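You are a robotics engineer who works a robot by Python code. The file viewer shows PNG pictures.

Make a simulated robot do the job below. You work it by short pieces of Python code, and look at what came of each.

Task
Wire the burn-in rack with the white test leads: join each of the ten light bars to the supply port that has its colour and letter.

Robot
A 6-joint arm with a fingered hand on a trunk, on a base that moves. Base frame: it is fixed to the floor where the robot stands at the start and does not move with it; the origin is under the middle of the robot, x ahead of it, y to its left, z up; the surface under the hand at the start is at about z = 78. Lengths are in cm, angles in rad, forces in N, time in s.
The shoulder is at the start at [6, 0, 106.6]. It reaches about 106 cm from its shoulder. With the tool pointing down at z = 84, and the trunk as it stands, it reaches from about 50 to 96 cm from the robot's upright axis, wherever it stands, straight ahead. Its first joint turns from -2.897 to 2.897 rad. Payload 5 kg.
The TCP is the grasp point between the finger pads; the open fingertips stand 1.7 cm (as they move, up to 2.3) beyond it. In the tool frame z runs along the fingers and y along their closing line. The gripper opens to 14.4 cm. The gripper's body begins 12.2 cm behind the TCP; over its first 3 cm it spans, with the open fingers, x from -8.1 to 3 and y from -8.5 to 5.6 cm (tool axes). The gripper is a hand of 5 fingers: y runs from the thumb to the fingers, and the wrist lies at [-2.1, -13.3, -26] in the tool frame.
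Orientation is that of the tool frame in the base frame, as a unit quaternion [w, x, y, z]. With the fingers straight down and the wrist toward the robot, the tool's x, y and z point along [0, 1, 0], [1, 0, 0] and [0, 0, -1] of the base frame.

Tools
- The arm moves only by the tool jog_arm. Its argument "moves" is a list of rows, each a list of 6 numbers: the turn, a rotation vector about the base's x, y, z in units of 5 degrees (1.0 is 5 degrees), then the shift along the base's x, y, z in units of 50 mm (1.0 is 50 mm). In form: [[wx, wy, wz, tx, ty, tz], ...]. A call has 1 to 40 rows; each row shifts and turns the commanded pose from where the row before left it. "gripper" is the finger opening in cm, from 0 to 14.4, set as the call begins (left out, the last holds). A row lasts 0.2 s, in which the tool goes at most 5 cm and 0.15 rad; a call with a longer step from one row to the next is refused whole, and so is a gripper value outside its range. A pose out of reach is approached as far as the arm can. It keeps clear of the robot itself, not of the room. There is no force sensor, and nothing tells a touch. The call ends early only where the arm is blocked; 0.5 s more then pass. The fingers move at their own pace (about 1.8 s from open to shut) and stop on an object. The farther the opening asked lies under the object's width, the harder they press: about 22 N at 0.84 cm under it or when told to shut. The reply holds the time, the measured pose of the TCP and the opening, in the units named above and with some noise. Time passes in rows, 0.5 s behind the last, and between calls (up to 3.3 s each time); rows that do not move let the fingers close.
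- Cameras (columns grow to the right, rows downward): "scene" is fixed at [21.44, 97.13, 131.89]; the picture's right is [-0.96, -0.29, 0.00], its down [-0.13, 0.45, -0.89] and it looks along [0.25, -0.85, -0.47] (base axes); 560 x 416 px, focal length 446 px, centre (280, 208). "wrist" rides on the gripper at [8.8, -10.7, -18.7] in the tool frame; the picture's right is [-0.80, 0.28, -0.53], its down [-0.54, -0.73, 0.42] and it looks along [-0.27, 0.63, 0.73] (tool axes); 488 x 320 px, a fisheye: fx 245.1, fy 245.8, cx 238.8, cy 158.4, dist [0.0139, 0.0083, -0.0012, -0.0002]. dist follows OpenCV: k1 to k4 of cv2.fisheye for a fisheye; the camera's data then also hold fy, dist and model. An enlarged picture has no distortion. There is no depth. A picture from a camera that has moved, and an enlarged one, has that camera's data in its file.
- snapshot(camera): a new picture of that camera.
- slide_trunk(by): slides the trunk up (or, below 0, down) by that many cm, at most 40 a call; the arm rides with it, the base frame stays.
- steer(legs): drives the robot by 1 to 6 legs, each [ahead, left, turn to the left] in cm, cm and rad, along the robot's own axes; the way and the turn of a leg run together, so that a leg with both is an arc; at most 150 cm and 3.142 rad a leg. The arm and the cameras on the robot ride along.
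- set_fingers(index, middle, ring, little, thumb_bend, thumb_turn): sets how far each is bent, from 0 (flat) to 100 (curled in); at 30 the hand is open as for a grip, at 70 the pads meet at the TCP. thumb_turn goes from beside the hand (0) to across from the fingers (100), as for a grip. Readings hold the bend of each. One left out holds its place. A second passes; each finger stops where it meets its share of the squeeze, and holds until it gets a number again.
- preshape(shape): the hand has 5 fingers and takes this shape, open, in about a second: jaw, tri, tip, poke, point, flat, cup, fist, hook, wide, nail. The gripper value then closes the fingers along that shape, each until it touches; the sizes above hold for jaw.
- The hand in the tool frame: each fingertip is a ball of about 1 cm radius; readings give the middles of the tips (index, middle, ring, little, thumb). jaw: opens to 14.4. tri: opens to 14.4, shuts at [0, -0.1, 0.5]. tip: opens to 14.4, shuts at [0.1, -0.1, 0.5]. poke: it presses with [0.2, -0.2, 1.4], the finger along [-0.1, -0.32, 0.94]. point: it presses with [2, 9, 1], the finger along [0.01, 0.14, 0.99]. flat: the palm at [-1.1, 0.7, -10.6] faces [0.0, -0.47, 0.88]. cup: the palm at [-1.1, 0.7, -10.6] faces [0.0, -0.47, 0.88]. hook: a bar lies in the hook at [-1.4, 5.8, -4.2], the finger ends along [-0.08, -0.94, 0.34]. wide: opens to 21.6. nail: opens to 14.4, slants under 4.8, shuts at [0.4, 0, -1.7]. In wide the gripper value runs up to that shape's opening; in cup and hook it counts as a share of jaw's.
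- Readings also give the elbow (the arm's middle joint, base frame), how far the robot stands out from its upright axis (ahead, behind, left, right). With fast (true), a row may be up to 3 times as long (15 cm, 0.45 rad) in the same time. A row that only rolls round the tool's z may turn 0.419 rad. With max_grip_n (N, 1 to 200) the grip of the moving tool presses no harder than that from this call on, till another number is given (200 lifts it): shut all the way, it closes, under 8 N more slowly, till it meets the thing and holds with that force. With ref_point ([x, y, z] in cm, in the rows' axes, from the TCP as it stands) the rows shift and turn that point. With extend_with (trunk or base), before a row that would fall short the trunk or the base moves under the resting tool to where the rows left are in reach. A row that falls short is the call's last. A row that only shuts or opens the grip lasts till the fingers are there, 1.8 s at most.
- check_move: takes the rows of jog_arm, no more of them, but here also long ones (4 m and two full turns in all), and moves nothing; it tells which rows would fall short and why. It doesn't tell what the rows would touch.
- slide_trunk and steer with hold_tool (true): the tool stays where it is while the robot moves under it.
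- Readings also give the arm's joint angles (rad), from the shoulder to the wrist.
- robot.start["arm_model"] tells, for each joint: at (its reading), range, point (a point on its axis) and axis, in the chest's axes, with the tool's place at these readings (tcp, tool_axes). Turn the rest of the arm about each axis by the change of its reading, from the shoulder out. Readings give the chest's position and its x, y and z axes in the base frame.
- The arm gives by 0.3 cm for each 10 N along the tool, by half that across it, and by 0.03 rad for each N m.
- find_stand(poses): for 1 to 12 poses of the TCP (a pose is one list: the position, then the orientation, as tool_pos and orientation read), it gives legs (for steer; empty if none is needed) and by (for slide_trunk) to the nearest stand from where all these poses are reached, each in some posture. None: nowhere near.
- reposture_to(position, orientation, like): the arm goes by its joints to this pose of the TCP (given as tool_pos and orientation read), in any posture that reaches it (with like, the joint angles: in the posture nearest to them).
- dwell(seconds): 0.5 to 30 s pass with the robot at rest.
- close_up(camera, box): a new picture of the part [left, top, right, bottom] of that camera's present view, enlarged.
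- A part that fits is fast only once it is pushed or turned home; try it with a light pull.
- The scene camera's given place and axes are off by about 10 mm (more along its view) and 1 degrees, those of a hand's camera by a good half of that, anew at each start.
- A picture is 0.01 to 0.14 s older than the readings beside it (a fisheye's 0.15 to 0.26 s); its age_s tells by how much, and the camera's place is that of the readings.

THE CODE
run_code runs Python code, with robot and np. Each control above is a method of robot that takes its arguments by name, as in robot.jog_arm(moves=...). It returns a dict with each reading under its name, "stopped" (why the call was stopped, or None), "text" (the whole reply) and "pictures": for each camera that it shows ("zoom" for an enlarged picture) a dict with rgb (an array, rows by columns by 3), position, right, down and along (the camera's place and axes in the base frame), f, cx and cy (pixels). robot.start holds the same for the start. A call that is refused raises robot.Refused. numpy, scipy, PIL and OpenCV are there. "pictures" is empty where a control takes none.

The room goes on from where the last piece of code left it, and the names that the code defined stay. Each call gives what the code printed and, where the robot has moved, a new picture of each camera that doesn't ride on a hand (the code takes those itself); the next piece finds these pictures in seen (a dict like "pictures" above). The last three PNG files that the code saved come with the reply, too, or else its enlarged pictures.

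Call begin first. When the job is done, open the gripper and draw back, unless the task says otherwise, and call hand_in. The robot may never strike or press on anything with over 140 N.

Request:
begin()

```text
The code runs in /workdir/runs/start0.
t: 0.0
tool_pos: [52.34, 12.53, 110.0]
orientation: [0.0, 0.707, 0.707, 0.0]
grip_width: 14.36
shape: jaw
bend: [30.0, 30.0, 30.0, 30.0, 30.0, 97.0]
fingertips: [[0.85, 8.07, 0.6], [-1.54, 8.2, 0.65], [-3.93, 8.34, -0.05], [-6.07, 8.02, -2.57], [0.03, -8.3, 0.22]]
joint angles: [-0.304, -0.286, 0.0, 2.089, -0.496, 0.855, 0.225]
elbow: [-0.06, -1.97, 141.61]
trunk travel left (down, up): [-47.5, 11.5]
robot x, y, heading: [-0.18, 0.05, 0.001]
stands out: [63.1, 31.9, 31.9, 31.9]
chest position: [0.01, -0.04, 106.67]
chest axes: [[1.0, 0.0, -0.0004], [0.0, 1.0, -0.0006], [0.0004, 0.0006, 1.0]]
at 0 s; pictures: scene
```

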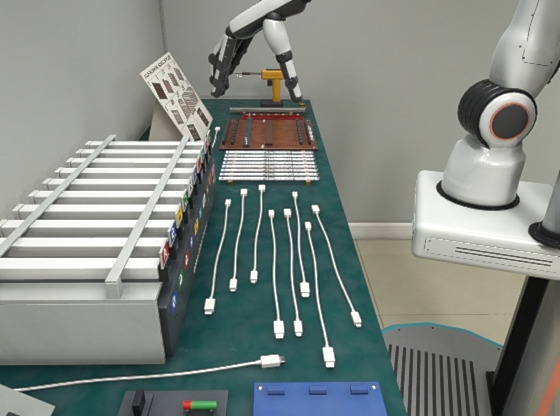

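```python
import json
from PIL import Image
s=robot.start
for k,v in s.items():
    if k not in('pictures',): print(k, v)
print({k:(v if k!='rgb' else v.shape) for k,v in s['pictures']['scene'].items()})
r=robot.snapshot(camera='wrist')
print({k:(v if k!='rgb' else v.shape) for k,v in r['pictures']['wrist'].items()})
Image.fromarray(r['pictures']['wrist']['rgb']).resize((976,640)).save('w.png')
r=robot.close_up(camera='scene',box=[130,120,270,340])
Image.fromarray(r['pictures']['zoom']['rgb']).save('z1.png')
print({k:(v if k!='rgb' else v.shape) for k,v in r['pictures']['zoom'].items()})
r=robot.close_up(camera='scene',box=[180,160,400,390])
Image.fromarray(r['pictures']['zoom']['rgb']).save('z2.png')
```

```text
stopped None
text t: 0.0
tool_pos: [52.34, 12.53, 110.0]
orientation: [0.0, 0.707, 0.707, 0.0]
grip_width: 14.36
shape: jaw
bend: [30.0, 30.0, 30.0, 30.0, 30.0, 97.0]
fingertips: [[0.85, 8.07, 0.6], [-1.54, 8.2, 0.65], [-3.93, 8.34, -0.05], [-6.07, 8.02, -2.57], [0.03, -8.3, 0.22]]
joint angles: [-0.304, -0.286, 0.0, 2.089, -0.496, 0.855, 0.225]
elbow: [-0.06, -1.97, 141.61]
trunk travel left (down, up): [-47.5, 11.5]
robot x, y, heading: [-0.18, 0.05, 0.001]
stands out: [63.1, 31.9, 31.9, 31.9]
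chest position: [0.01, -0.04, 106.67]
chest axes: [[1.0, 0.0, -0.0004], [0.0, 1.0, -0.0006], [0.0004, 0.0006, 1.0]]
t 0.0
tool_pos [52.34, 12.53, 110.0]
orientation [0.0, 0.707, 0.707, 0.0]
grip_width 14.36
shape jaw
bend [30.0, 30.0, 30.0, 30.0, 30.0, 97.0]
fingertips [[0.85, 8.07, 0.6], [-1.54, 8.2, 0.65], [-3.93, 8.34, -0.05], [-6.07, 8.02, -2.57], [0.03, -8.3, 0.22]]
joint angles [-0.304, -0.286, 0.0, 2.089, -0.496, 0.855, 0.225]
elbow [-0.06, -1.97, 141.61]
trunk travel left (down, up) [-47.5, 11.5]
robot x, y, heading [-0.18, 0.05, 0.001]
stands out [63.1, 31.9, 31.9, 31.9]
chest position [0.01, -0.04, 106.67]
chest axes [[1.0, 0.0, -0.0004], [0.0, 1.0, -0.0006], [0.0004, 0.0006, 1.0]]
arm_model {'at': [-0.30404, -0.28658, 0.0, 2.08881, -0.49567, 0.85521, 0.22532], 'range': [[-2.86234, 2.86234], [-1.46608, 2.05949], [0.0, 0.0], [0.03491, 2.56563], [-2.86234, 2.86234], [-2.86234, 2.86234], [-3.00197, 3.00197]], 'point': [[5.97, -0.06, -17.14], [5.96, -0.07, 0.03], [3.09, -0.97, 10.2], [-0.01, -1.96, 35.06], [13.04, 2.14, 35.86], [38.95, 10.27, 29.48], [43.16, 10.28, 23.89]], 'axis': [[0.0004, 0.0006, -1.0], [-0.2994, 0.9541, 0.0005], [0.0, 0.0, 0.0], [-0.2994, 0.9541, 0.0005], [0.9288, 0.2915, -0.2289], [0.1465, 0.8446, -0.515], [0.602, 0.0009, -0.7985]], 'slides': [False, False, False, False, False, False, False], 'tcp': [52.29, 12.43, 3.47], 'tool_axes': [[-0.0002, 1.0, 0.001], [1.0, 0.0002, 0.0002], [0.0002, 0.001, -1.0]]}
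{'position': array([ 21.44,  97.13, 131.89]), 'right': array([-0.9584, -0.2854,  0.    ]), 'down': array([-0.1328,  0.4458, -0.8852]), 'along': array([ 0.2527, -0.8484, -0.4651]), 'f': 446.4, 'cx': 280.0, 'cy': 208.0, 'age_s': 0.023, 'rgb': (416, 560, 3)}
{'position': array([ 41.67,  21.27, 128.8 ]), 'right': array([ 0.2846, -0.7964,  0.5336]), 'down': array([-0.7261, -0.5425, -0.4225]), 'along': array([ 0.626 , -0.2672, -0.7327]), 'f': 245.1, 'cx': 238.8, 'cy': 158.4, 'fy': 245.8, 'dist': array([ 0.0139,  0.0083, -0.0012, -0.0002]), 'model': 'fisheye', 'age_s': 0.233, 'rgb': (320, 488, 3)}
{'position': array([ 21.44,  97.13, 131.89]), 'right': array([-0.9584, -0.2854,  0.    ]), 'down': array([-0.1328,  0.4458, -0.8852]), 'along': array([ 0.2527, -0.8484, -0.4651]), 'f': 844.1, 'cx': 431.3, 'cy': 166.4, 'age_s': 0.023, 'rgb': (416, 560, 3)}
at 0 s; pictures: w.png, z1.png, z2.png
```

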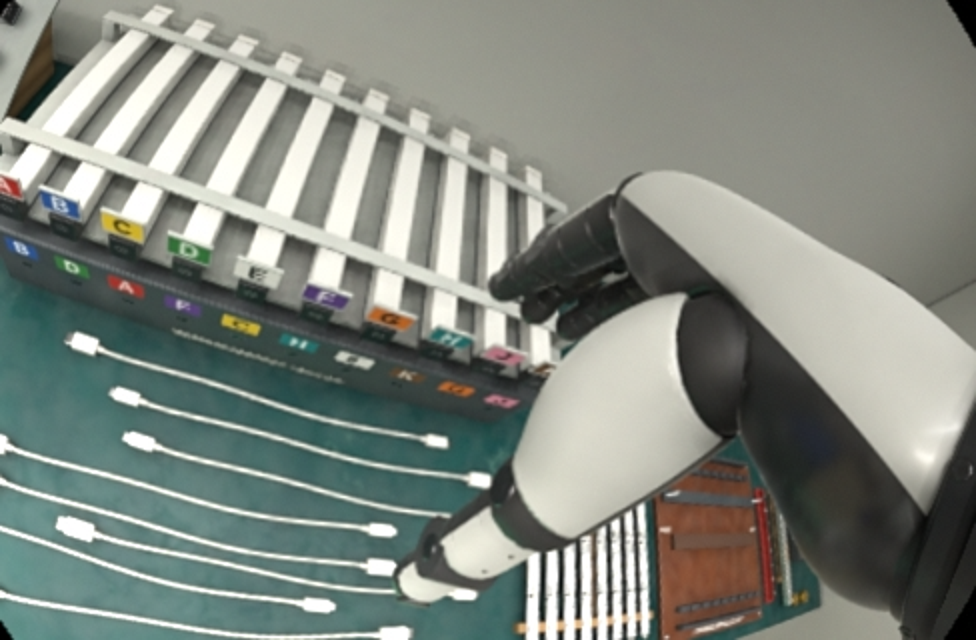

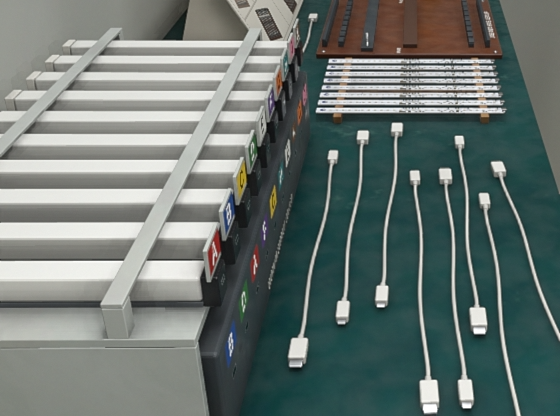

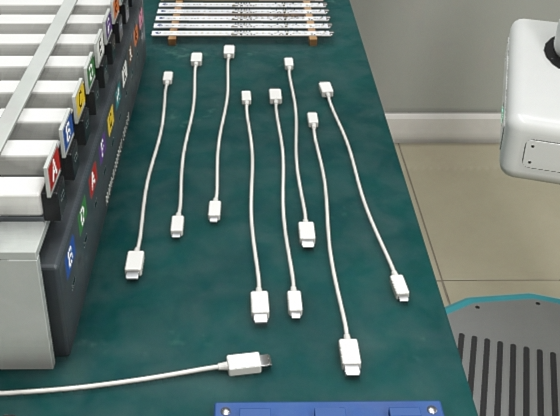

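```python
def zoom(cam,box,name,sc=1):
    r=robot.close_up(camera=cam,box=box)
    p=r['pictures']['zoom']
    im=Image.fromarray(p['rgb'])
    if sc!=1: im=im.resize((int(im.width*sc),int(im.height*sc)),Image.LANCZOS)
    im.save(name)
    return p
a=zoom('scene',[195,285,295,375],'z1.png',1.6)
b=zoom('scene',[275,285,375,375],'z2.png',1.6)
c=zoom('scene',[215,170,325,240],'z3.png',1.6)
```

```text
at 0 s; pictures: z1.png, z2.png, z3.png
```

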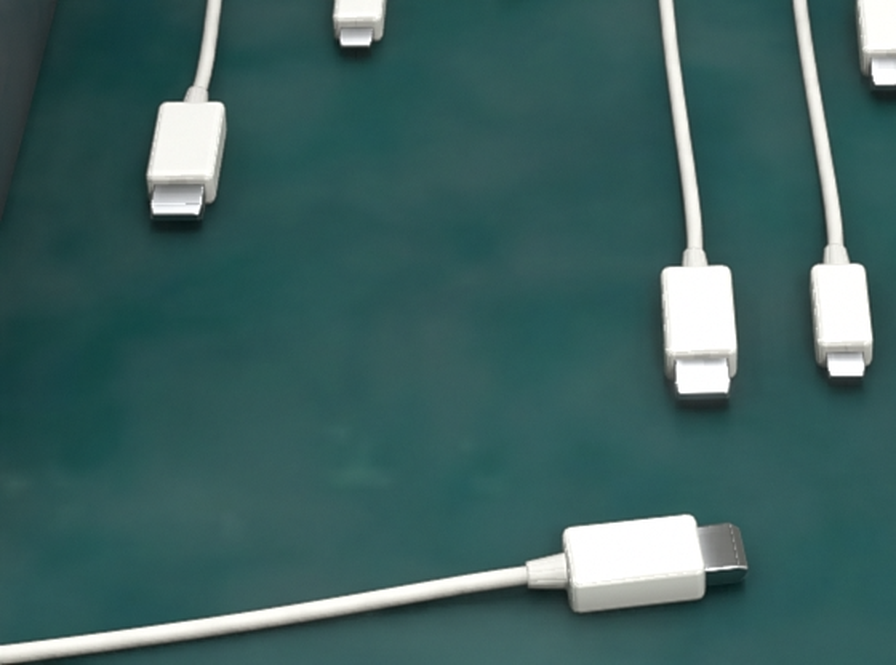

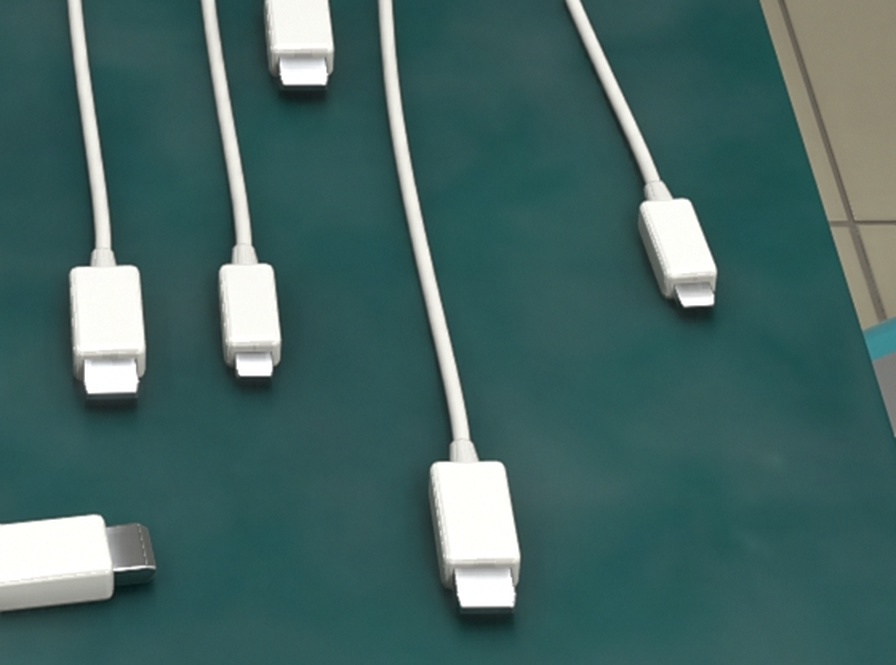

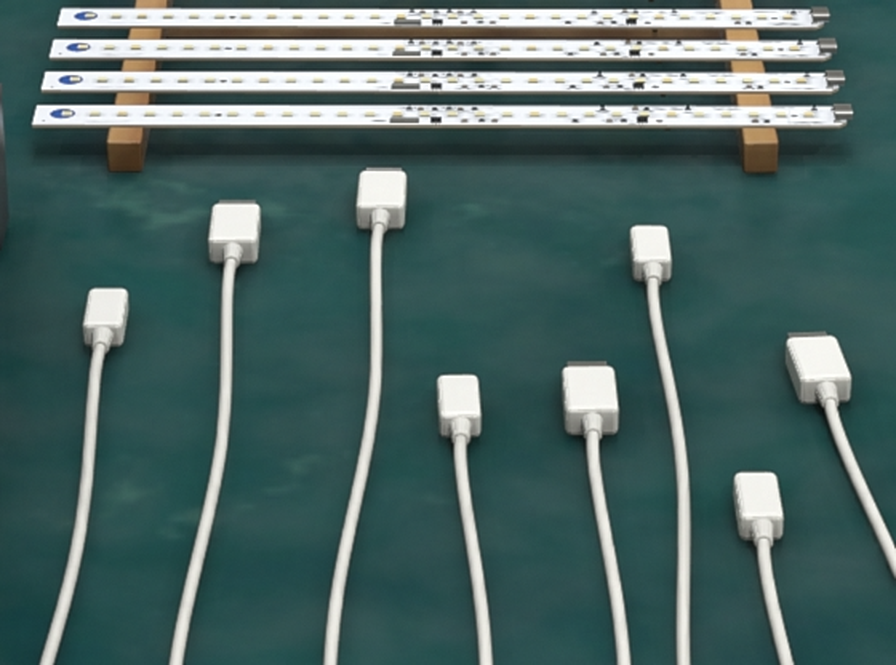

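```python
a=zoom('scene',[145,230,225,360],'z1.png',1.6)
b=zoom('scene',[170,95,290,185],'z2.png',1.6)
c=zoom('scene',[0,330,200,416],'z3.png',1.6)
```

```text
at 0 s; pictures: z1.png, z2.png, z3.png
```

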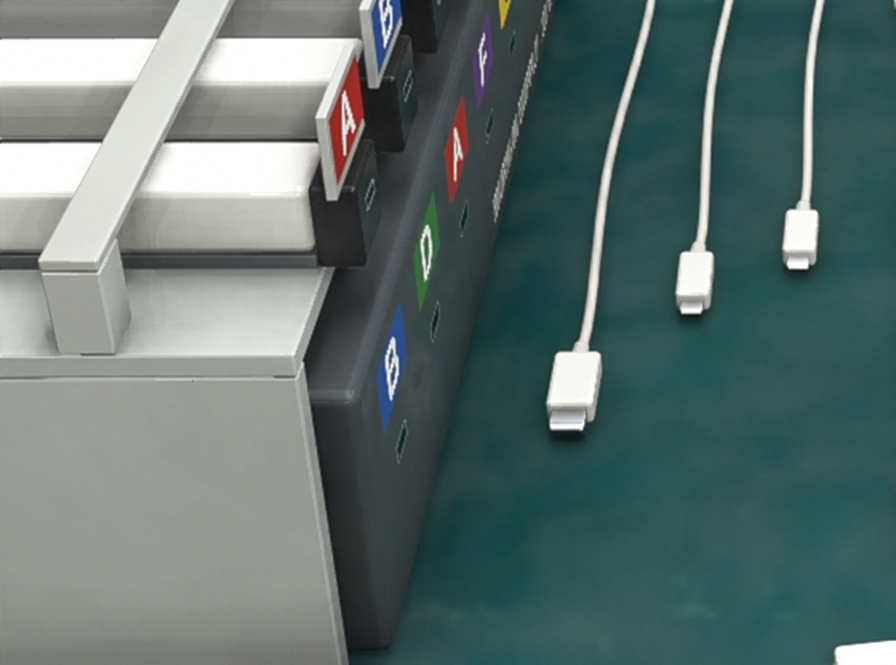

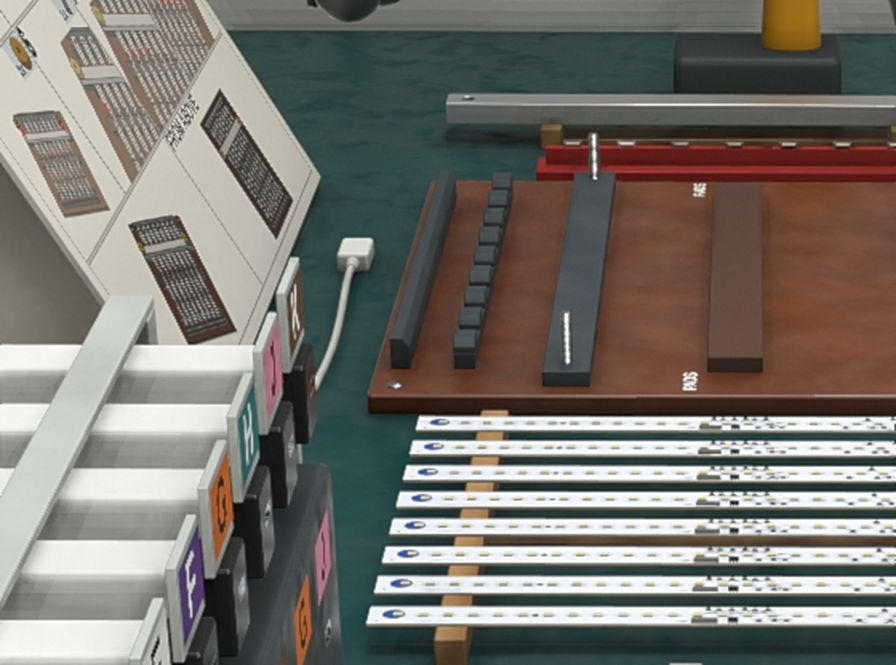

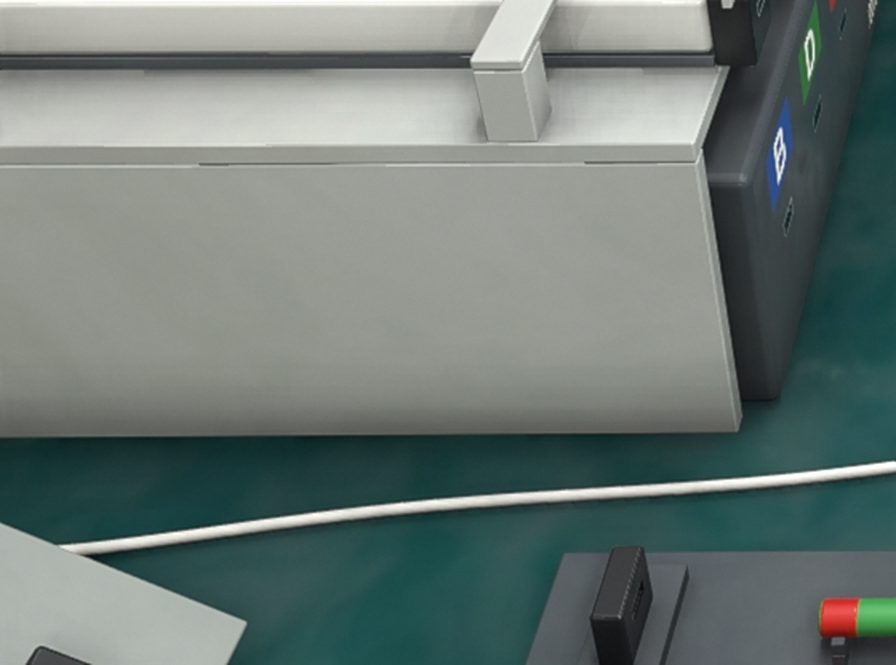

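```python
lib = r'''
import numpy as np, cv2
from PIL import Image, ImageDraw
from scipy.spatial.transform import Rotation as Rot
np.set_printoptions(precision=3,suppress=True,linewidth=160)
def q2R(q): return Rot.from_quat([q[1],q[2],q[3],q[0]]).as_matrix()
def R2q(R):
    q=Rot.from_matrix(R).as_quat(); return [float(q[3]),float(q[0]),float(q[1]),float(q[2])]
def unit(v): v=np.array(v,float); return v/np.linalg.norm(v)
def camR(p): return np.array([p['right'],p['down'],p['along']],float).T
def ray(p,u,v):
    fy=p.get('fy',p['f']) or p['f']
    x=(u-p['cx'])/p['f']; y=(v-p['cy'])/fy
    if p.get('model')=='fisheye':
        td=np.hypot(x,y); k=p['dist']; t=td
        for _ in range(10): t=td/(1+k[0]*t**2+k[1]*t**4+k[2]*t**6+k[3]*t**8)
        d=np.array([x/max(td,1e-9)*np.sin(t),y/max(td,1e-9)*np.sin(t),np.cos(t)])
    else: d=unit([x,y,1])
    return np.array(p['position'],float),unit(camR(p)@d)
def proj(p,X):
    X=np.array(X,float); c=(X-np.array(p['position']))@camR(p)
    fy=p.get('fy',p['f']) or p['f']
    if p.get('model')=='fisheye':
        r=np.hypot(c[...,0],c[...,1]); t=np.arctan2(r,c[...,2]); k=p['dist']
        td=t*(1+k[0]*t**2+k[1]*t**4+k[2]*t**6+k[3]*t**8)
        return np.stack([p['cx']+p['f']*td*c[...,0]/np.maximum(r,1e-9),p['cy']+fy*td*c[...,1]/np.maximum(r,1e-9)],-1)
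    return np.stack([p['cx']+p['f']*c[...,0]/c[...,2],p['cy']+fy*c[...,1]/c[...,2]],-1)
def onz(p,u,v,z):
    o,d=ray(p,u,v); return o+d*(z-o[2])/d[2]
def onplane(p,u,v,P,n):
    o,d=ray(p,u,v); return o+d*np.dot(np.array(P)-o,n)/np.dot(d,n)
def tri(rays):
    A=np.zeros((3,3));b=np.zeros(3)
    for o,d in rays:
        M=np.eye(3)-np.outer(d,d);A+=M;b+=M@o
    X=np.linalg.solve(A,b)
    return X,[float(np.linalg.norm(np.cross(X-o,d))) for o,d in rays]
def save(rgb,name,sc=1):
    im=Image.fromarray(np.ascontiguousarray(rgb))
    if sc!=1: im=im.resize((int(im.width*sc),int(im.height*sc)),Image.BICUBIC)
    im.save(name)
'''
open('lib0.py','w').write(lib); exec(lib)
S=robot.start['pictures']['scene']
for n,(u,v) in dict(L1a=(210,305),L1c=(228,203),L2=(233,285),L2b=(244,192),L3=(254,276),L3b=(262,188),L4=(279,327),L4b=(271,214),L5=(298,327),L5b=(288,213),L6=(305,288),L6b=(294,195),L7=(329,355),L7b=(308,226),L8=(356,318),L8b=(316,209),L9=(270,361),L10=(218,129),corner=(179,358),edge=(408,415),edge2=(312,100)).items():
    print(n,onz(S,u,v,78.5))
print(onz(S,179,358,78),onz(S,214,185,78))
```

```text
L1a [51.822 39.734 78.5  ]
L1c [64.349  0.932 78.5  ]
L2 [50.019 33.053 78.5  ]
L2b [62.68  -6.523 78.5  ]
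L3 [47.096 29.152 78.5  ]
L3b [ 58.749 -10.401  78.5  ]
L4 [38.152 41.619 78.5  ]
L4b [51.687  3.484 78.5  ]
L5 [35.045 40.694 78.5  ]
L5b [47.745  1.759 78.5  ]
L6 [36.439 29.98  78.5  ]
L6b [48.967 -8.64  78.5  ]
L7 [28.762 45.41  78.5  ]
L7b [41.401  6.689 78.5  ]
L8 [25.879 35.62  78.5  ]
L8b [41.456 -2.363 78.5  ]
L9 [37.325 49.248 78.5  ]
L10 [ 92.29  -56.518  78.5  ]
corner [51.191 52.738 78.5  ]
edge [16.337 53.012 78.5  ]
edge2 [  67.423 -110.677   78.5  ]
[51.469 52.322 78.   ] [72.985 -9.39  78.   ]
at 0 s; pictures: none, as the robot has not moved
```

```python
import time
lib1=r'''
AM=robot.start['arm_model']
_at=np.array(AM['at']);_pt=np.array(AM['point']);_ax=np.array(AM['axis']);_rng=np.array(AM['range'])
_tcp=np.array(AM['tcp']);_tax=np.array(AM['tool_axes']).T
JI=[0,1,3,4,5,6]
def fk(q,full=False):
    R=np.eye(3);t=np.zeros(3);pts=[];axs=[]
    for i in JI:
        a=_ax[i]/np.linalg.norm(_ax[i])
        pts.append(R@_pt[i]+t);axs.append(R@a)
        Ri=Rot.from_rotvec(a*(q[i]-_at[i])).as_matrix()
        t=t+R@(_pt[i]-Ri@_pt[i]);R=R@Ri
    if full: return R@_tcp+t,R@_tax,np.array(pts),np.array(axs)
    return R@_tcp+t,R@_tax
def ik(p,R,q0,it=60):
    q=np.array(q0,float)
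    for k in range(it):
        pp,RR,pts,axs=fk(q,True)
        e=np.r_[(p-pp)/30,Rot.from_matrix(R@RR.T).as_rotvec()]
        if np.linalg.norm(e)<1e-4: break
        J=np.r_[np.cross(axs,pp-pts).T/30,axs.T]
        dq=J.T@np.linalg.solve(J@J.T+1e-4*np.eye(6),e)
        m=np.abs(dq).max()
        if m>0.4: dq*=0.4/m
        q[JI]+=dq; q=np.clip(q,_rng[:,0],_rng[:,1])
    return q,np.linalg.norm(e)
ST={}
def upd(r):
    if 'tool_pos' in r:
        ST['r']=r;ST['p']=np.array(r['tool_pos']);ST['R']=q2R(r['orientation'])
        if 'joint angles' in r: ST['q']=np.array(r['joint angles'])
        if 'chest position' in r: ST['cp']=np.array(r['chest position']);ST['cR']=np.array(r['chest axes']).T
    return r
def brief(r=None):
    r=r or ST['r']
    print('t',r['t'],'p',r['tool_pos'],'q',r['orientation'],'w',r['grip_width'],'J',r.get('joint angles'),'stop',r['stopped'])
'''
open('lib1.py','w').write(lib1); exec(lib1)
upd(robot.start)
p,R=fk(ST['q']);print(ST['cp']+ST['cR']@p,ST['cR']@R)
r=robot.preshape(shape='tip');print(r['text']);upd(r)
r=robot.jog_arm(moves=[[0]*6],gripper=3.0);print(r['text']);upd(r)
print(r['pictures'].keys())
r=robot.snapshot(camera='wrist');print(r['text']);save(r['pictures']['wrist']['rgb'],'w.png',2)
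zoom('scene',[180,0,330,112],'z1.png',1.5)
```

```text
[ 52.304  12.381 110.076] [[-0.001  1.    -0.001]
 [ 1.     0.001 -0.   ]
 [-0.    -0.001 -1.   ]]
t: 0.9
tool_pos: [52.33, 12.53, 110.01]
orientation: [0.001, 0.708, 0.706, -0.001]
grip_width: 14.0
shape: tip
bend: [32.0, 90.0, 94.0, 92.0, 31.0, 97.0]
fingertips: [[0.09, 7.58, 0.57], [-1.27, -0.61, -5.93], [-3.53, -1.01, -7.67], [-5.14, -1.36, -7.9], [0.03, -8.3, 0.22]]
joint angles: [-0.305, -0.286, 0.0, 2.089, -0.499, 0.857, 0.229]
elbow: [0.03, -2.08, 141.67]
trunk travel left (down, up): [-47.5, 11.5]
robot x, y, heading: [-0.18, 0.05, 0.001]
stands out: [61.3, 31.9, 31.9, 31.9]
chest position: [0.0, -0.04, 106.67]
chest axes: [[1.0, 0.0, -0.0003], [0.0, 1.0, -0.0006], [0.0003, 0.0006, 1.0]]
t: 4.2
tool_pos: [52.31, 12.47, 110.11]
orientation: [0.0, 0.707, 0.707, 0.0]
grip_width: 3.02
shape: tip
bend: [61.0, 93.0, 95.0, 96.0, 61.0, 100.0]
fingertips: [[-0.03, 2.52, 0.6], [-1.15, -0.52, -6.74], [-3.56, -1.03, -7.85], [-5.24, -1.17, -8.76], [0.05, -2.69, 0.34]]
joint angles: [-0.304, -0.288, 0.0, 2.089, -0.496, 0.857, 0.222]
elbow: [0.15, -2.08, 141.66]
joints allow a turn about the tool's z of: [2.443, -2.269]
trunk travel left (down, up): [-47.5, 11.5]
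robot x, y, heading: [-0.18, 0.05, 0.001]
stands out: [58.5, 31.9, 31.9, 31.9]
chest position: [0.01, -0.04, 106.67]
chest axes: [[1.0, 0.0, -0.0004], [0.0, 1.0, -0.0006], [0.0004, 0.0006, 1.0]]
dict_keys([])
taken
at 4 s; pictures: scene, w.png, z1.png
```

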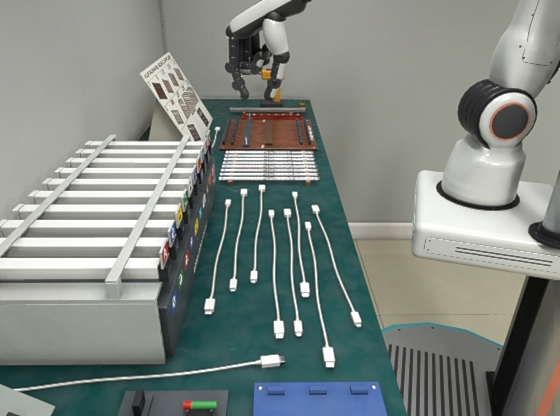

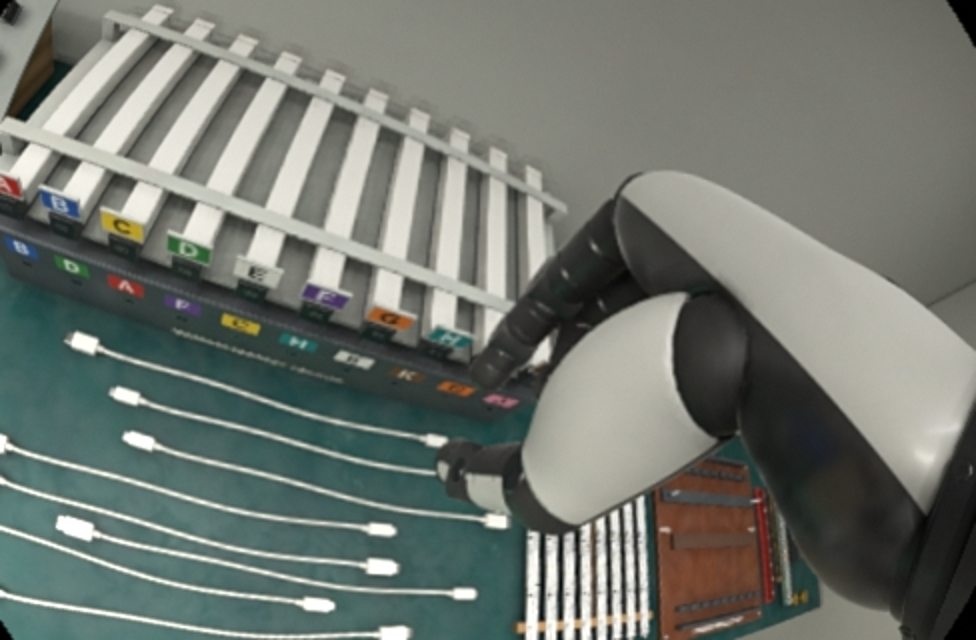

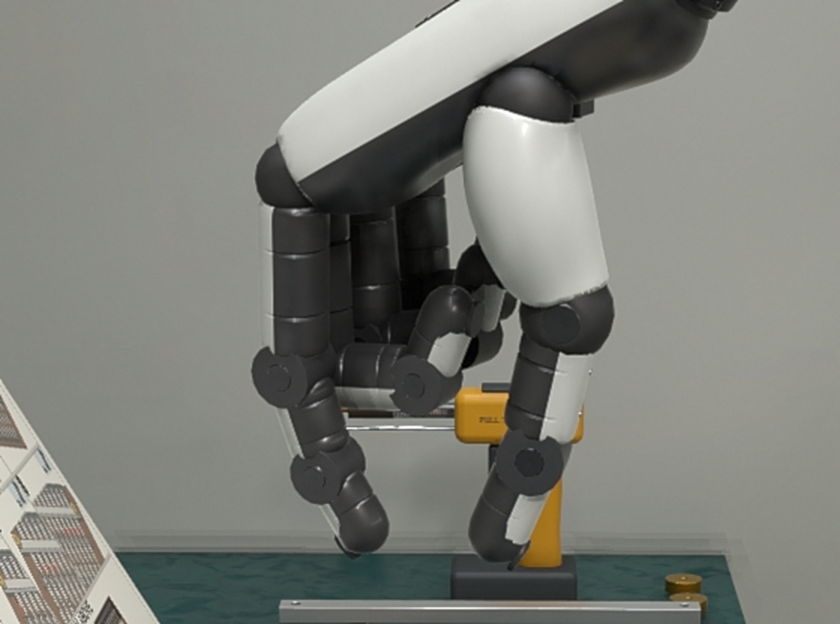

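```python
r=robot.steer(legs=[[-13,-4,0],[0,0,0.315]]);print(r['text']);upd(r)
r=robot.snapshot(camera='wrist');save(r['pictures']['wrist']['rgb'],'w.png',2)
```

```text
t: 6.4
tool_pos: [32.94, 24.03, 110.07]
orientation: [0.002, 0.588, 0.809, -0.001]
grip_width: 3.02
shape: tip
bend: [61.0, 93.0, 95.0, 96.0, 61.0, 100.0]
fingertips: [[-0.03, 2.52, 0.6], [-1.15, -0.52, -6.74], [-3.56, -1.03, -7.85], [-5.24, -1.17, -8.76], [0.05, -2.69, 0.34]]
joint angles: [-0.305, -0.288, 0.0, 2.089, -0.501, 0.859, 0.227]
elbow: [-12.41, -5.57, 141.62]
trunk travel left (down, up): [-47.5, 11.5]
robot x, y, heading: [-13.03, -3.87, 0.312]
stands out: [58.5, 31.9, 31.9, 31.9]
chest position: [-12.95, -3.88, 106.6]
chest axes: [[0.9515, 0.3078, -0.0004], [-0.3078, 0.9515, -0.0007], [0.0002, 0.0007, 1.0]]
at 6 s; pictures: scene, w.png
```

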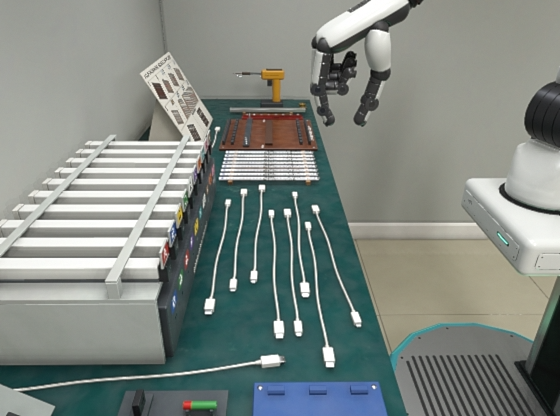

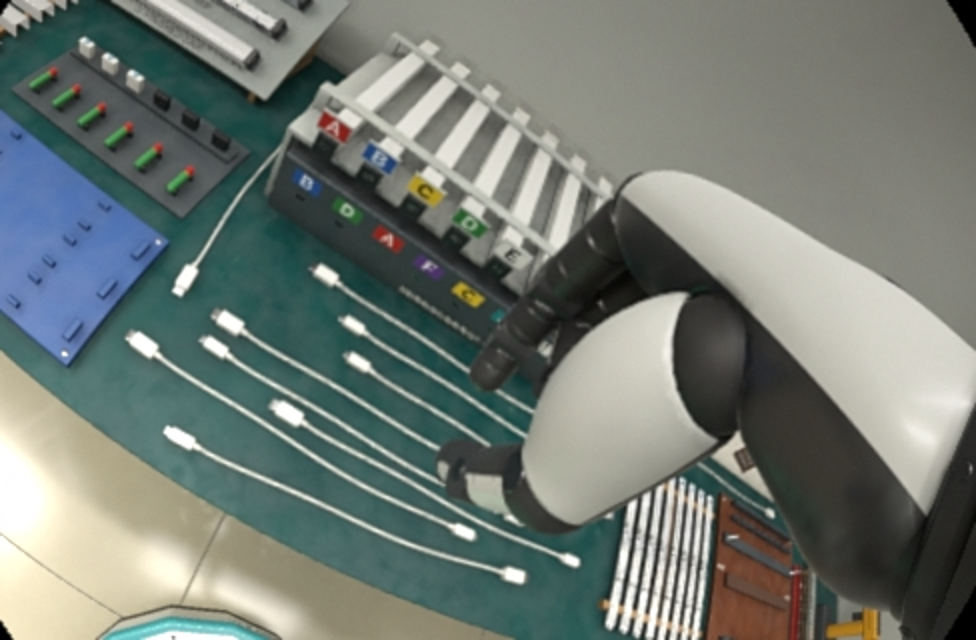

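```python
lib2=r'''
PHI=0.315
RB=Rot.from_rotvec([0,0,PHI]).as_matrix()   # bench->base
def B2W(x): return np.array(x,float)@RB.T
def W2B(x): return np.array(x,float)@RB
def ori(psi,tilt=0,roll=0):
    """tool axes in the bench frame. psi: heading of tool x (deg), tilt: z leans toward heading; roll about heading axis"""
    ps=np.radians(psi);h=np.array([np.cos(ps),np.sin(ps),0]);z=np.array([0,0,-1.]);y=np.cross(z,h)
    t=np.radians(tilt);x2=np.cos(t)*h-np.sin(t)*z;z2=np.cos(t)*z+np.sin(t)*h
    R=np.array([x2,y,z2]).T
    return Rot.from_rotvec(h*np.radians(roll)).as_matrix()@R
def cur(): return W2B(ST['p']),RB.T@ST['R']
def ang(R):
    y=R[:,1];roll=np.degrees(np.arcsin(np.clip(-y[2],-1,1)));h=np.cross(y,[0,0,-1.]);h=unit(h)
    psi=np.degrees(np.arctan2(h[1],h[0]));R0=ori(psi,0,roll);M=R0.T@R
    return np.array([psi,np.degrees(np.arctan2(M[0,2],M[2,2])),roll])
def show(tag=''):
    p,R=cur();r=ST['r'];print(tag,'t',r['t'],'p',p.round(2),'ang',ang(R).round(1),'w',r['grip_width'],'J',np.array(r['joint angles'])[JI].round(2),'stop',r['stopped'])
def mkrows(p0,R0,p1,R1,v=4.0,w=0.13):
    dp=B2W(p1-p0);dr=B2W(Rot.from_matrix(R1@R0.T).as_rotvec())
    n=int(max(1,np.ceil(np.linalg.norm(dp)/v-1e-9),np.ceil(np.linalg.norm(dr)/w-1e-9)))
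    return [list(np.r_[dr/n/np.radians(5),dp/n/5])]*n
def jog(rows,**kw):
    for i in range(0,len(rows),40):
        r=upd(robot.jog_arm(moves=[[float(x) for x in a] for a in rows[i:i+40]],**kw))
        kw.pop('gripper',None)
        if r['stopped']: print('STOPPED',r['stopped']);break
    return r
def go(p=None,R=None,v=4.0,w=0.13,**kw):
    p0,R0=cur()
    p=p0 if p is None else np.array(p,float);R=R0 if R is None else R
    return jog(mkrows(p0,R0,p,R,v,w),**kw)
def toB(pic):
    d=dict(pic)
    for k in('position','right','down','along'): d[k]=W2B(pic[k])
    return d
def snap(cam='wrist'): return toB(robot.snapshot(camera=cam)['pictures'][cam])
def cup(cam,box): return toB(robot.close_up(camera=cam,box=[int(round(x)) for x in box])['pictures']['zoom'])
def ikB(p,R,q0=None,cp=None,cR=None):
    cp=ST['cp'] if cp is None else cp;cR=ST['cR'] if cR is None else cR
    return ik(cR.T@(B2W(p)-cp),cR.T@RB@R,ST['q'] if q0 is None else q0)
'''
open('lib2.py','w').write(lib2); exec(lib2)
show()
for i in range(6):
    w=robot.snapshot(camera='wrist')['pictures']['wrist'];print(w['position'],w['along'],w['age_s'])
for i in range(5):
    r=upd(robot.dwell(seconds=0.5));print(r['tool_pos'],r['orientation'],r['joint angles'],r['chest position'])
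for tgt in [((50,20,100),ori(0,25)),((60,30,90),ori(0,25)),((60,-27,90),ori(0,25)),((63,30,83),ori(0,25)),((63,-27,83),ori(0,25))]:
    print(ikB(np.array(tgt[0]),tgt[1]))
```

```text
t 6.4 p [ 38.76  12.64 110.07] ang [89.9 -0.3 -0. ] w 3.02 J [-0.3  -0.29  2.09 -0.5   0.86  0.23] stop None
[ 19.97  29.25 128.9 ] [ 0.679 -0.065 -0.731] 0.238
[ 19.97  29.25 128.9 ] [ 0.679 -0.065 -0.731] 0.238
[ 19.97  29.25 128.9 ] [ 0.679 -0.065 -0.731] 0.238
[ 19.97  29.25 128.9 ] [ 0.679 -0.065 -0.731] 0.238
[ 19.97  29.25 128.9 ] [ 0.679 -0.065 -0.731] 0.238
[ 19.97  29.25 128.9 ] [ 0.679 -0.065 -0.731] 0.238
[32.96, 23.99, 110.07] [0.0, 0.588, 0.809, -0.001] [-0.304, -0.288, 0.0, 2.089, -0.496, 0.857, 0.222] [-12.95, -3.89, 106.6]
[32.84, 23.98, 109.97] [-0.001, 0.588, 0.809, -0.001] [-0.302, -0.288, 0.0, 2.089, -0.496, 0.857, 0.222] [-12.95, -3.89, 106.6]
[32.84, 23.99, 109.97] [-0.001, 0.588, 0.809, -0.001] [-0.302, -0.288, 0.0, 2.089, -0.496, 0.857, 0.222] [-12.95, -3.89, 106.6]
[32.84, 23.99, 109.97] [-0.001, 0.588, 0.809, -0.002] [-0.302, -0.288, 0.0, 2.089, -0.496, 0.857, 0.222] [-12.95, -3.89, 106.6]
[32.84, 23.99, 109.97] [-0.001, 0.588, 0.809, -0.002] [-0.302, -0.288, 0.0, 2.089, -0.496, 0.857, 0.222] [-12.95, -3.89, 106.6]
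(array([-0.641,  0.395,  0.   ,  1.646, -1.249,  1.571,  2.185]), np.float64(3.24682799179055e-05))
(array([-0.671,  0.911,  0.   ,  1.064, -1.266,  1.657,  2.123]), np.float64(9.285164194773575e-08))
(array([ 0.246,  0.544,  0.   ,  1.691, -1.247,  0.707,  2.104]), np.float64(1.8959355812045355e-07))
(array([-0.645,  1.09 ,  0.   ,  0.919, -1.256,  1.604,  2.152]), np.float64(6.420697606874642e-06))
(array([ 0.233,  0.725,  0.   ,  1.587, -1.34 ,  0.677,  2.244]), np.float64(1.3317537122919666e-07))
at 9 s; pictures: scene
```

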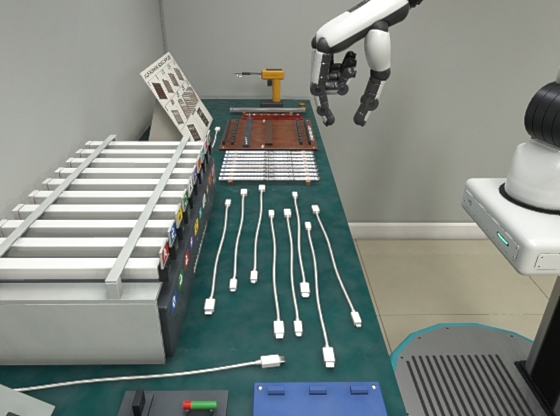

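```python
go((48,20,102),ori(0,35));show()
go((52,22,92),ori(0,45));show()
r=upd(robot.dwell(seconds=1));show()
w=snap();save(w['rgb'],'w.png',2);print(w['position'],w['along'])
```

```text
t 12.5 p [ 48.15  19.98 102.08] ang [-0.4 35.  -0.3] w 3.02 J [-0.71  0.29  1.81 -1.35  1.52  2.43] stop None
 t 13.6 p [51.92 22.06 91.79] ang [ 0.1 44.8 -0. ] w 3.02 J [-0.73  0.52  1.83 -1.52  1.34  2.9 ] stop None
 t 14.6 p [51.89 22.08 91.8 ] ang [ 0.3 44.7  0.1] w 3.02 J [-0.72  0.52  1.84 -1.51  1.34  2.9 ] stop None
[ 44.995  32.572 111.43 ] [ 0.326 -0.622 -0.712]
at 15 s; pictures: scene, w.png
```

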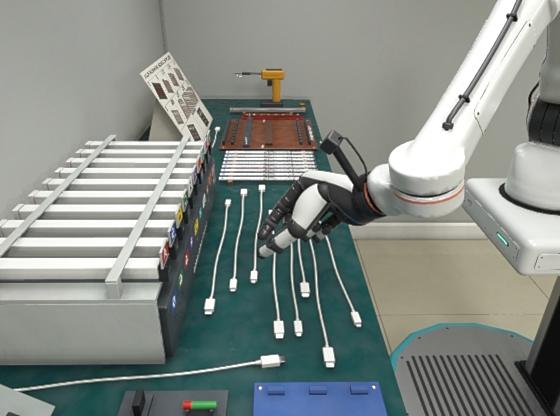

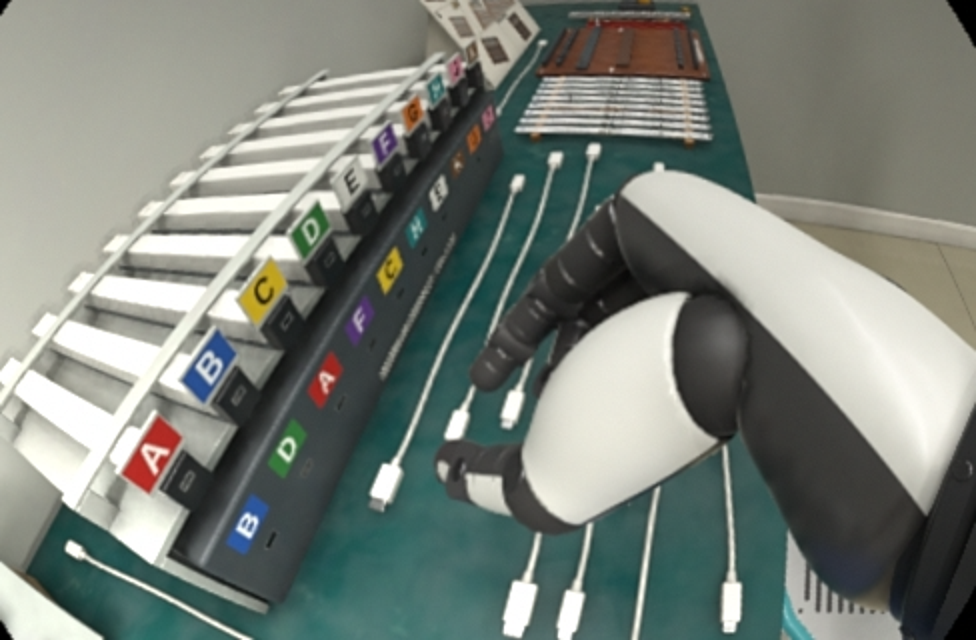

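```python
def cupat(cam,X,half,pic=None):
    pic=pic or snap(cam);u,v=proj(pic,X);H,Wd=pic['rgb'].shape[:2]
    hx=half*Wd/H
    return cup(cam,[u-hx,v-half,u+hx,v+half])
z1=cup('wrist',[100,240,176,290]);save(z1['rgb'],'z1.png',1.6);print({k:v for k,v in z1.items() if k!='rgb'})
z2=cup('wrist',[55,205,131,255]);save(z2['rgb'],'z2.png',1.6)
z3=cup('wrist',[160,215,236,265]);save(z3['rgb'],'z3.png',1.6)
```

```text
{'position': array([ 44.995,  32.572, 111.43 ]), 'right': array([-0.941, -0.287, -0.18 ]), 'down': array([-0.092,  0.728, -0.679]), 'along': array([ 0.326, -0.622, -0.712]), 'f': 1124.2, 'cx': 793.2, 'cy': -329.1, 'age_s': 0.214}
at 15 s; pictures: z1.png, z2.png, z3.png
```

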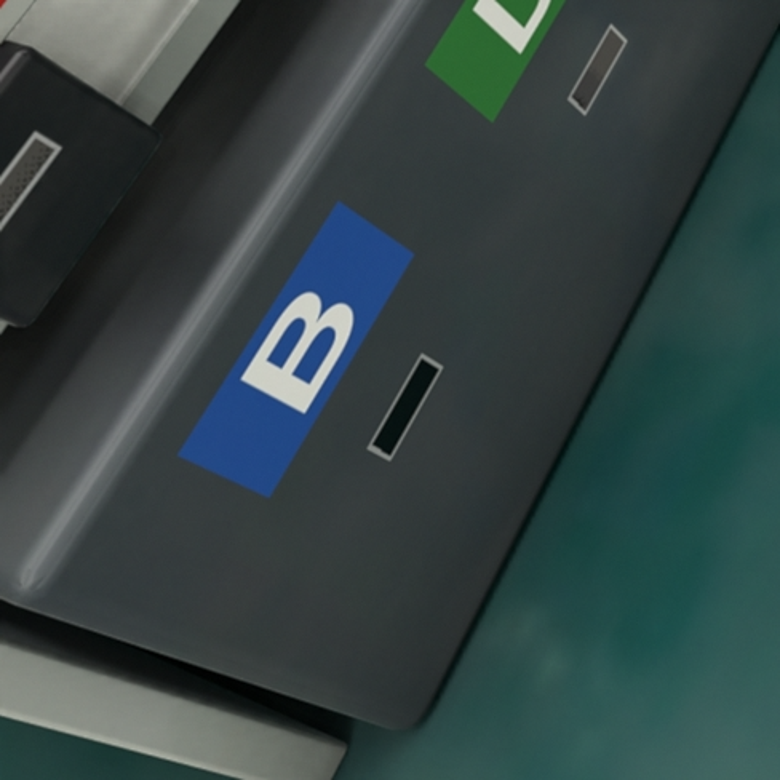

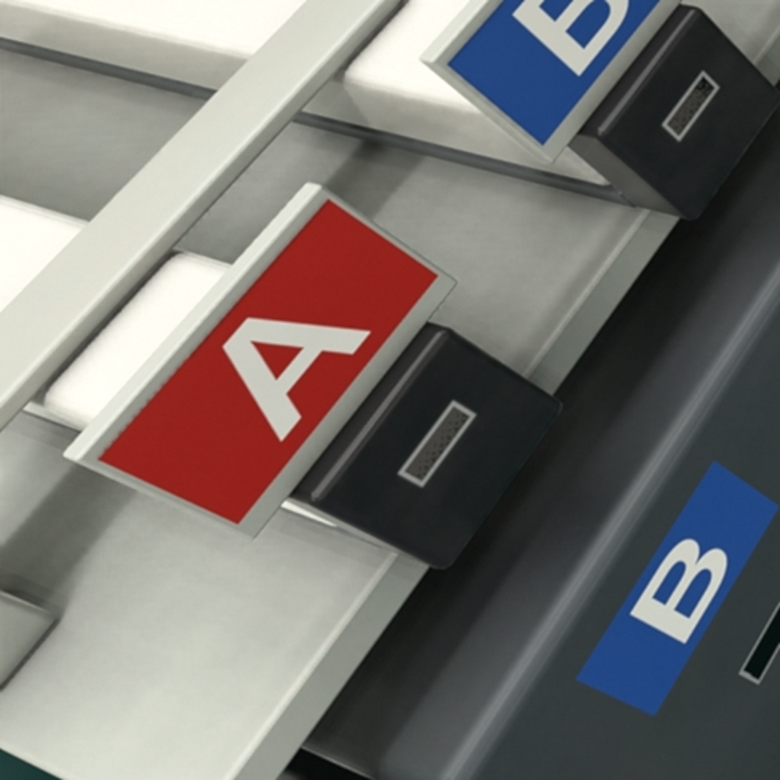

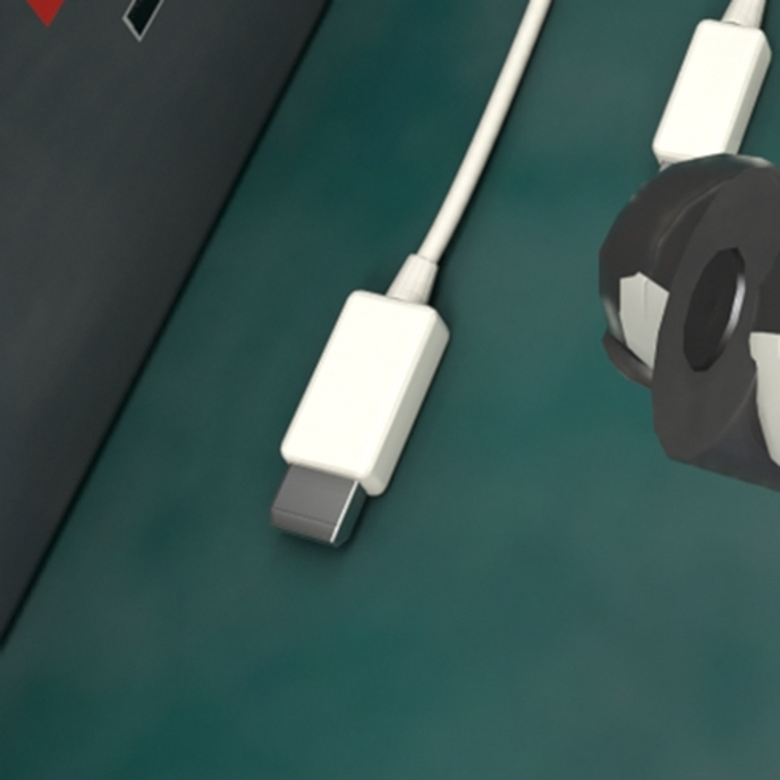

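```python
sa=toB(a)
print(tri([ray(z1,405/1.6,407/1.6),ray(sa,402/1.6,441/1.6)]))
print(tri([ray(z1,598/1.6,69/1.6),ray(sa,436/1.6,320/1.6)]))
print(tri([ray(z2,437/1.6,444/1.6),ray(sa,371/1.6,195/1.6)]))
print(tri([ray(z2,691/1.6,106/1.6),ray(sa,409/1.6,86/1.6)]))
VIEWS=[('wrist',z1),('wrist',z2)]
for t in [((40,15,92),ori(60,10,-25)),((45,15,92),ori(70,10,-30)),((45,15,90),ori(70,10,-40))]:
    R=t[1];print(ikB(np.array(t[0]),R),np.array(t[0])+R@[8.8,-10.7,-18.7],R@[-0.27,0.63,0.73],np.array(t[0])+R@[-2.1,-13.3,-26])
for t in [((40,15,92),ori(60,10,25)),((45,15,92),ori(70,10,30)),((45,15,90),ori(70,10,40))]:
    R=t[1];print(ikB(np.array(t[0]),R),np.array(t[0])+R@[8.8,-10.7,-18.7],R@[-0.27,0.63,0.73],np.array(t[0])+R@[-2.1,-13.3,-26])
```

```text
(array([65.984, 29.552, 83.023]), [0.19151869684977335, 0.19151869684978146])
(array([65.835, 23.741, 83.17 ]), [0.1510998740121553, 0.1510998740121476])
(array([65.802, 29.621, 92.472]), [0.13137492281532706, 0.131374922815342])
(array([65.664, 23.874, 92.576]), [0.09878895975001044, 0.0987889597500229])
(array([-0.699,  0.068,  0.   ,  2.501, -2.002,  1.055,  2.39 ]), np.float64(4.017834712055887e-06)) [ 27.012  28.756 105.553] [ 0.705 -0.568 -0.428] [ 17.032  20.659 109.255]
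(array([-0.552,  0.138,  0.   ,  2.493, -2.408,  0.988,  2.583]), np.float64(3.023366331591745e-05)) [ 28.775  26.672 103.922] [ 0.825 -0.448 -0.348] [ 20.066  17.07  107.209]
(array([-0.61 ,  0.326,  0.   ,  2.517, -2.641,  1.365,  2.658]), np.float64(1.0204202634076528e-07)) [27.104 27.28  98.4  ] [ 0.868 -0.464 -0.182] [ 17.929  17.848 100.786]
(array([-0.226,  0.126,  0.   ,  2.065, -0.277,  0.811,  0.67 ]), np.float64(6.676643115264285e-06)) [ 41.611  20.327 114.597] [ 0.145 -0.244 -0.96 ] [ 35.507   9.992 120.496]
(array([-0.161,  0.323,  0.   ,  1.804, -0.178,  0.975,  0.296]), np.float64(1.2945656644149888e-05)) [ 47.516  19.851 114.622] [ 0.105 -0.186 -0.978] [ 43.784   8.437 120.509]
(array([-0.118,  0.466,  0.   ,  1.666, -0.145,  1.166,  0.161]), np.float64(9.44374892158537e-08)) [ 51.198  18.511 112.156] [-0.057 -0.127 -0.992] [ 48.42    6.75  117.884]
at 15 s; pictures: none, as the robot has not moved
```

```python
lib3=r'''
def rectify(pic,C,e1,e2,w,h,res=100):
    xs=(np.arange(int(w*res))+0.5)/res-w/2;ys=(np.arange(int(h*res))+0.5)/res-h/2
    X=np.array(C)+xs[None,:,None]*np.array(e1,float)+ys[:,None,None]*np.array(e2,float)
    uv=proj(pic,X).astype(np.float32)
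    return cv2.remap(pic['rgb'],uv[...,0]-0.5+PIXOFF,uv[...,1]-0.5+PIXOFF,cv2.INTER_CUBIC)
PIXOFF=0.0
def zoomat(cam,X,half=None,pic=None):
    pic=pic or snap(cam);u,v=proj(pic,X);H,Wd=pic['rgb'].shape[:2]
    if not(0<u<Wd and 0<v<H): return None
    half=half or (40 if cam=='wrist' else 34)
    hx=half if cam=='wrist' else half*Wd/H
    u=np.clip(u,hx,Wd-hx);v=np.clip(v,half,H-half)
    z=cup(cam,[u-hx,v-half,u+hx,v+half]);z['cam']=cam;z['tool']=cur()
    return z
def tile(ims,name,cols=None,sc=1):
    cols=cols or len(ims);h=max(i.shape[0] for i in ims);w=max(i.shape[1] for i in ims)
    rows=(len(ims)+cols-1)//cols;o=np.zeros((rows*(h+2),cols*(w+2),3),np.uint8)+255
    for k,i in enumerate(ims):
        y=(k//cols)*(h+2);x=(k%cols)*(w+2);o[y:y+i.shape[0],x:x+i.shape[1]]=i
    save(o,name,sc)
'''
open('lib3.py','w').write(lib3); exec(lib3)
go((50,15,93),ori(70,5,-28));show()
upd(robot.dwell(seconds=1));show()
w=snap();save(w['rgb'],'w.png',2)
SP=[np.array([65.95,29.6-5.8*i,83.05]) for i in range(10)];BP=[np.array([65.75,29.6-5.8*i,92.5]) for i in range(10)]
ims=[]
for X in SP[:3]+BP[:3]:
    z=zoomat('wrist',X,pic=w);print(z['f'],z['rgb'].shape)
    ims.append(rectify(z,X,[0,-1,0],[0,0,-1],3,3))
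tile(ims,'t.png',3)
```

```text
t 17.4 p [50.13 14.71 93.28] ang [ 69.9   5.  -28.1] w 3.02 J [-0.51  0.2   2.3  -2.21  0.89  2.35] stop None
 t 18.4 p [50.14 14.71 93.29] ang [ 69.8   5.1 -28.2] w 3.02 J [-0.51  0.2   2.3  -2.21  0.89  2.35] stop None
990.0 (488, 488, 3)
1176.4 (488, 488, 3)
1307.6 (488, 488, 3)
989.0 (488, 488, 3)
1216.0 (488, 488, 3)
1378.7 (488, 488, 3)
at 18 s; pictures: scene, w.png, t.png
```

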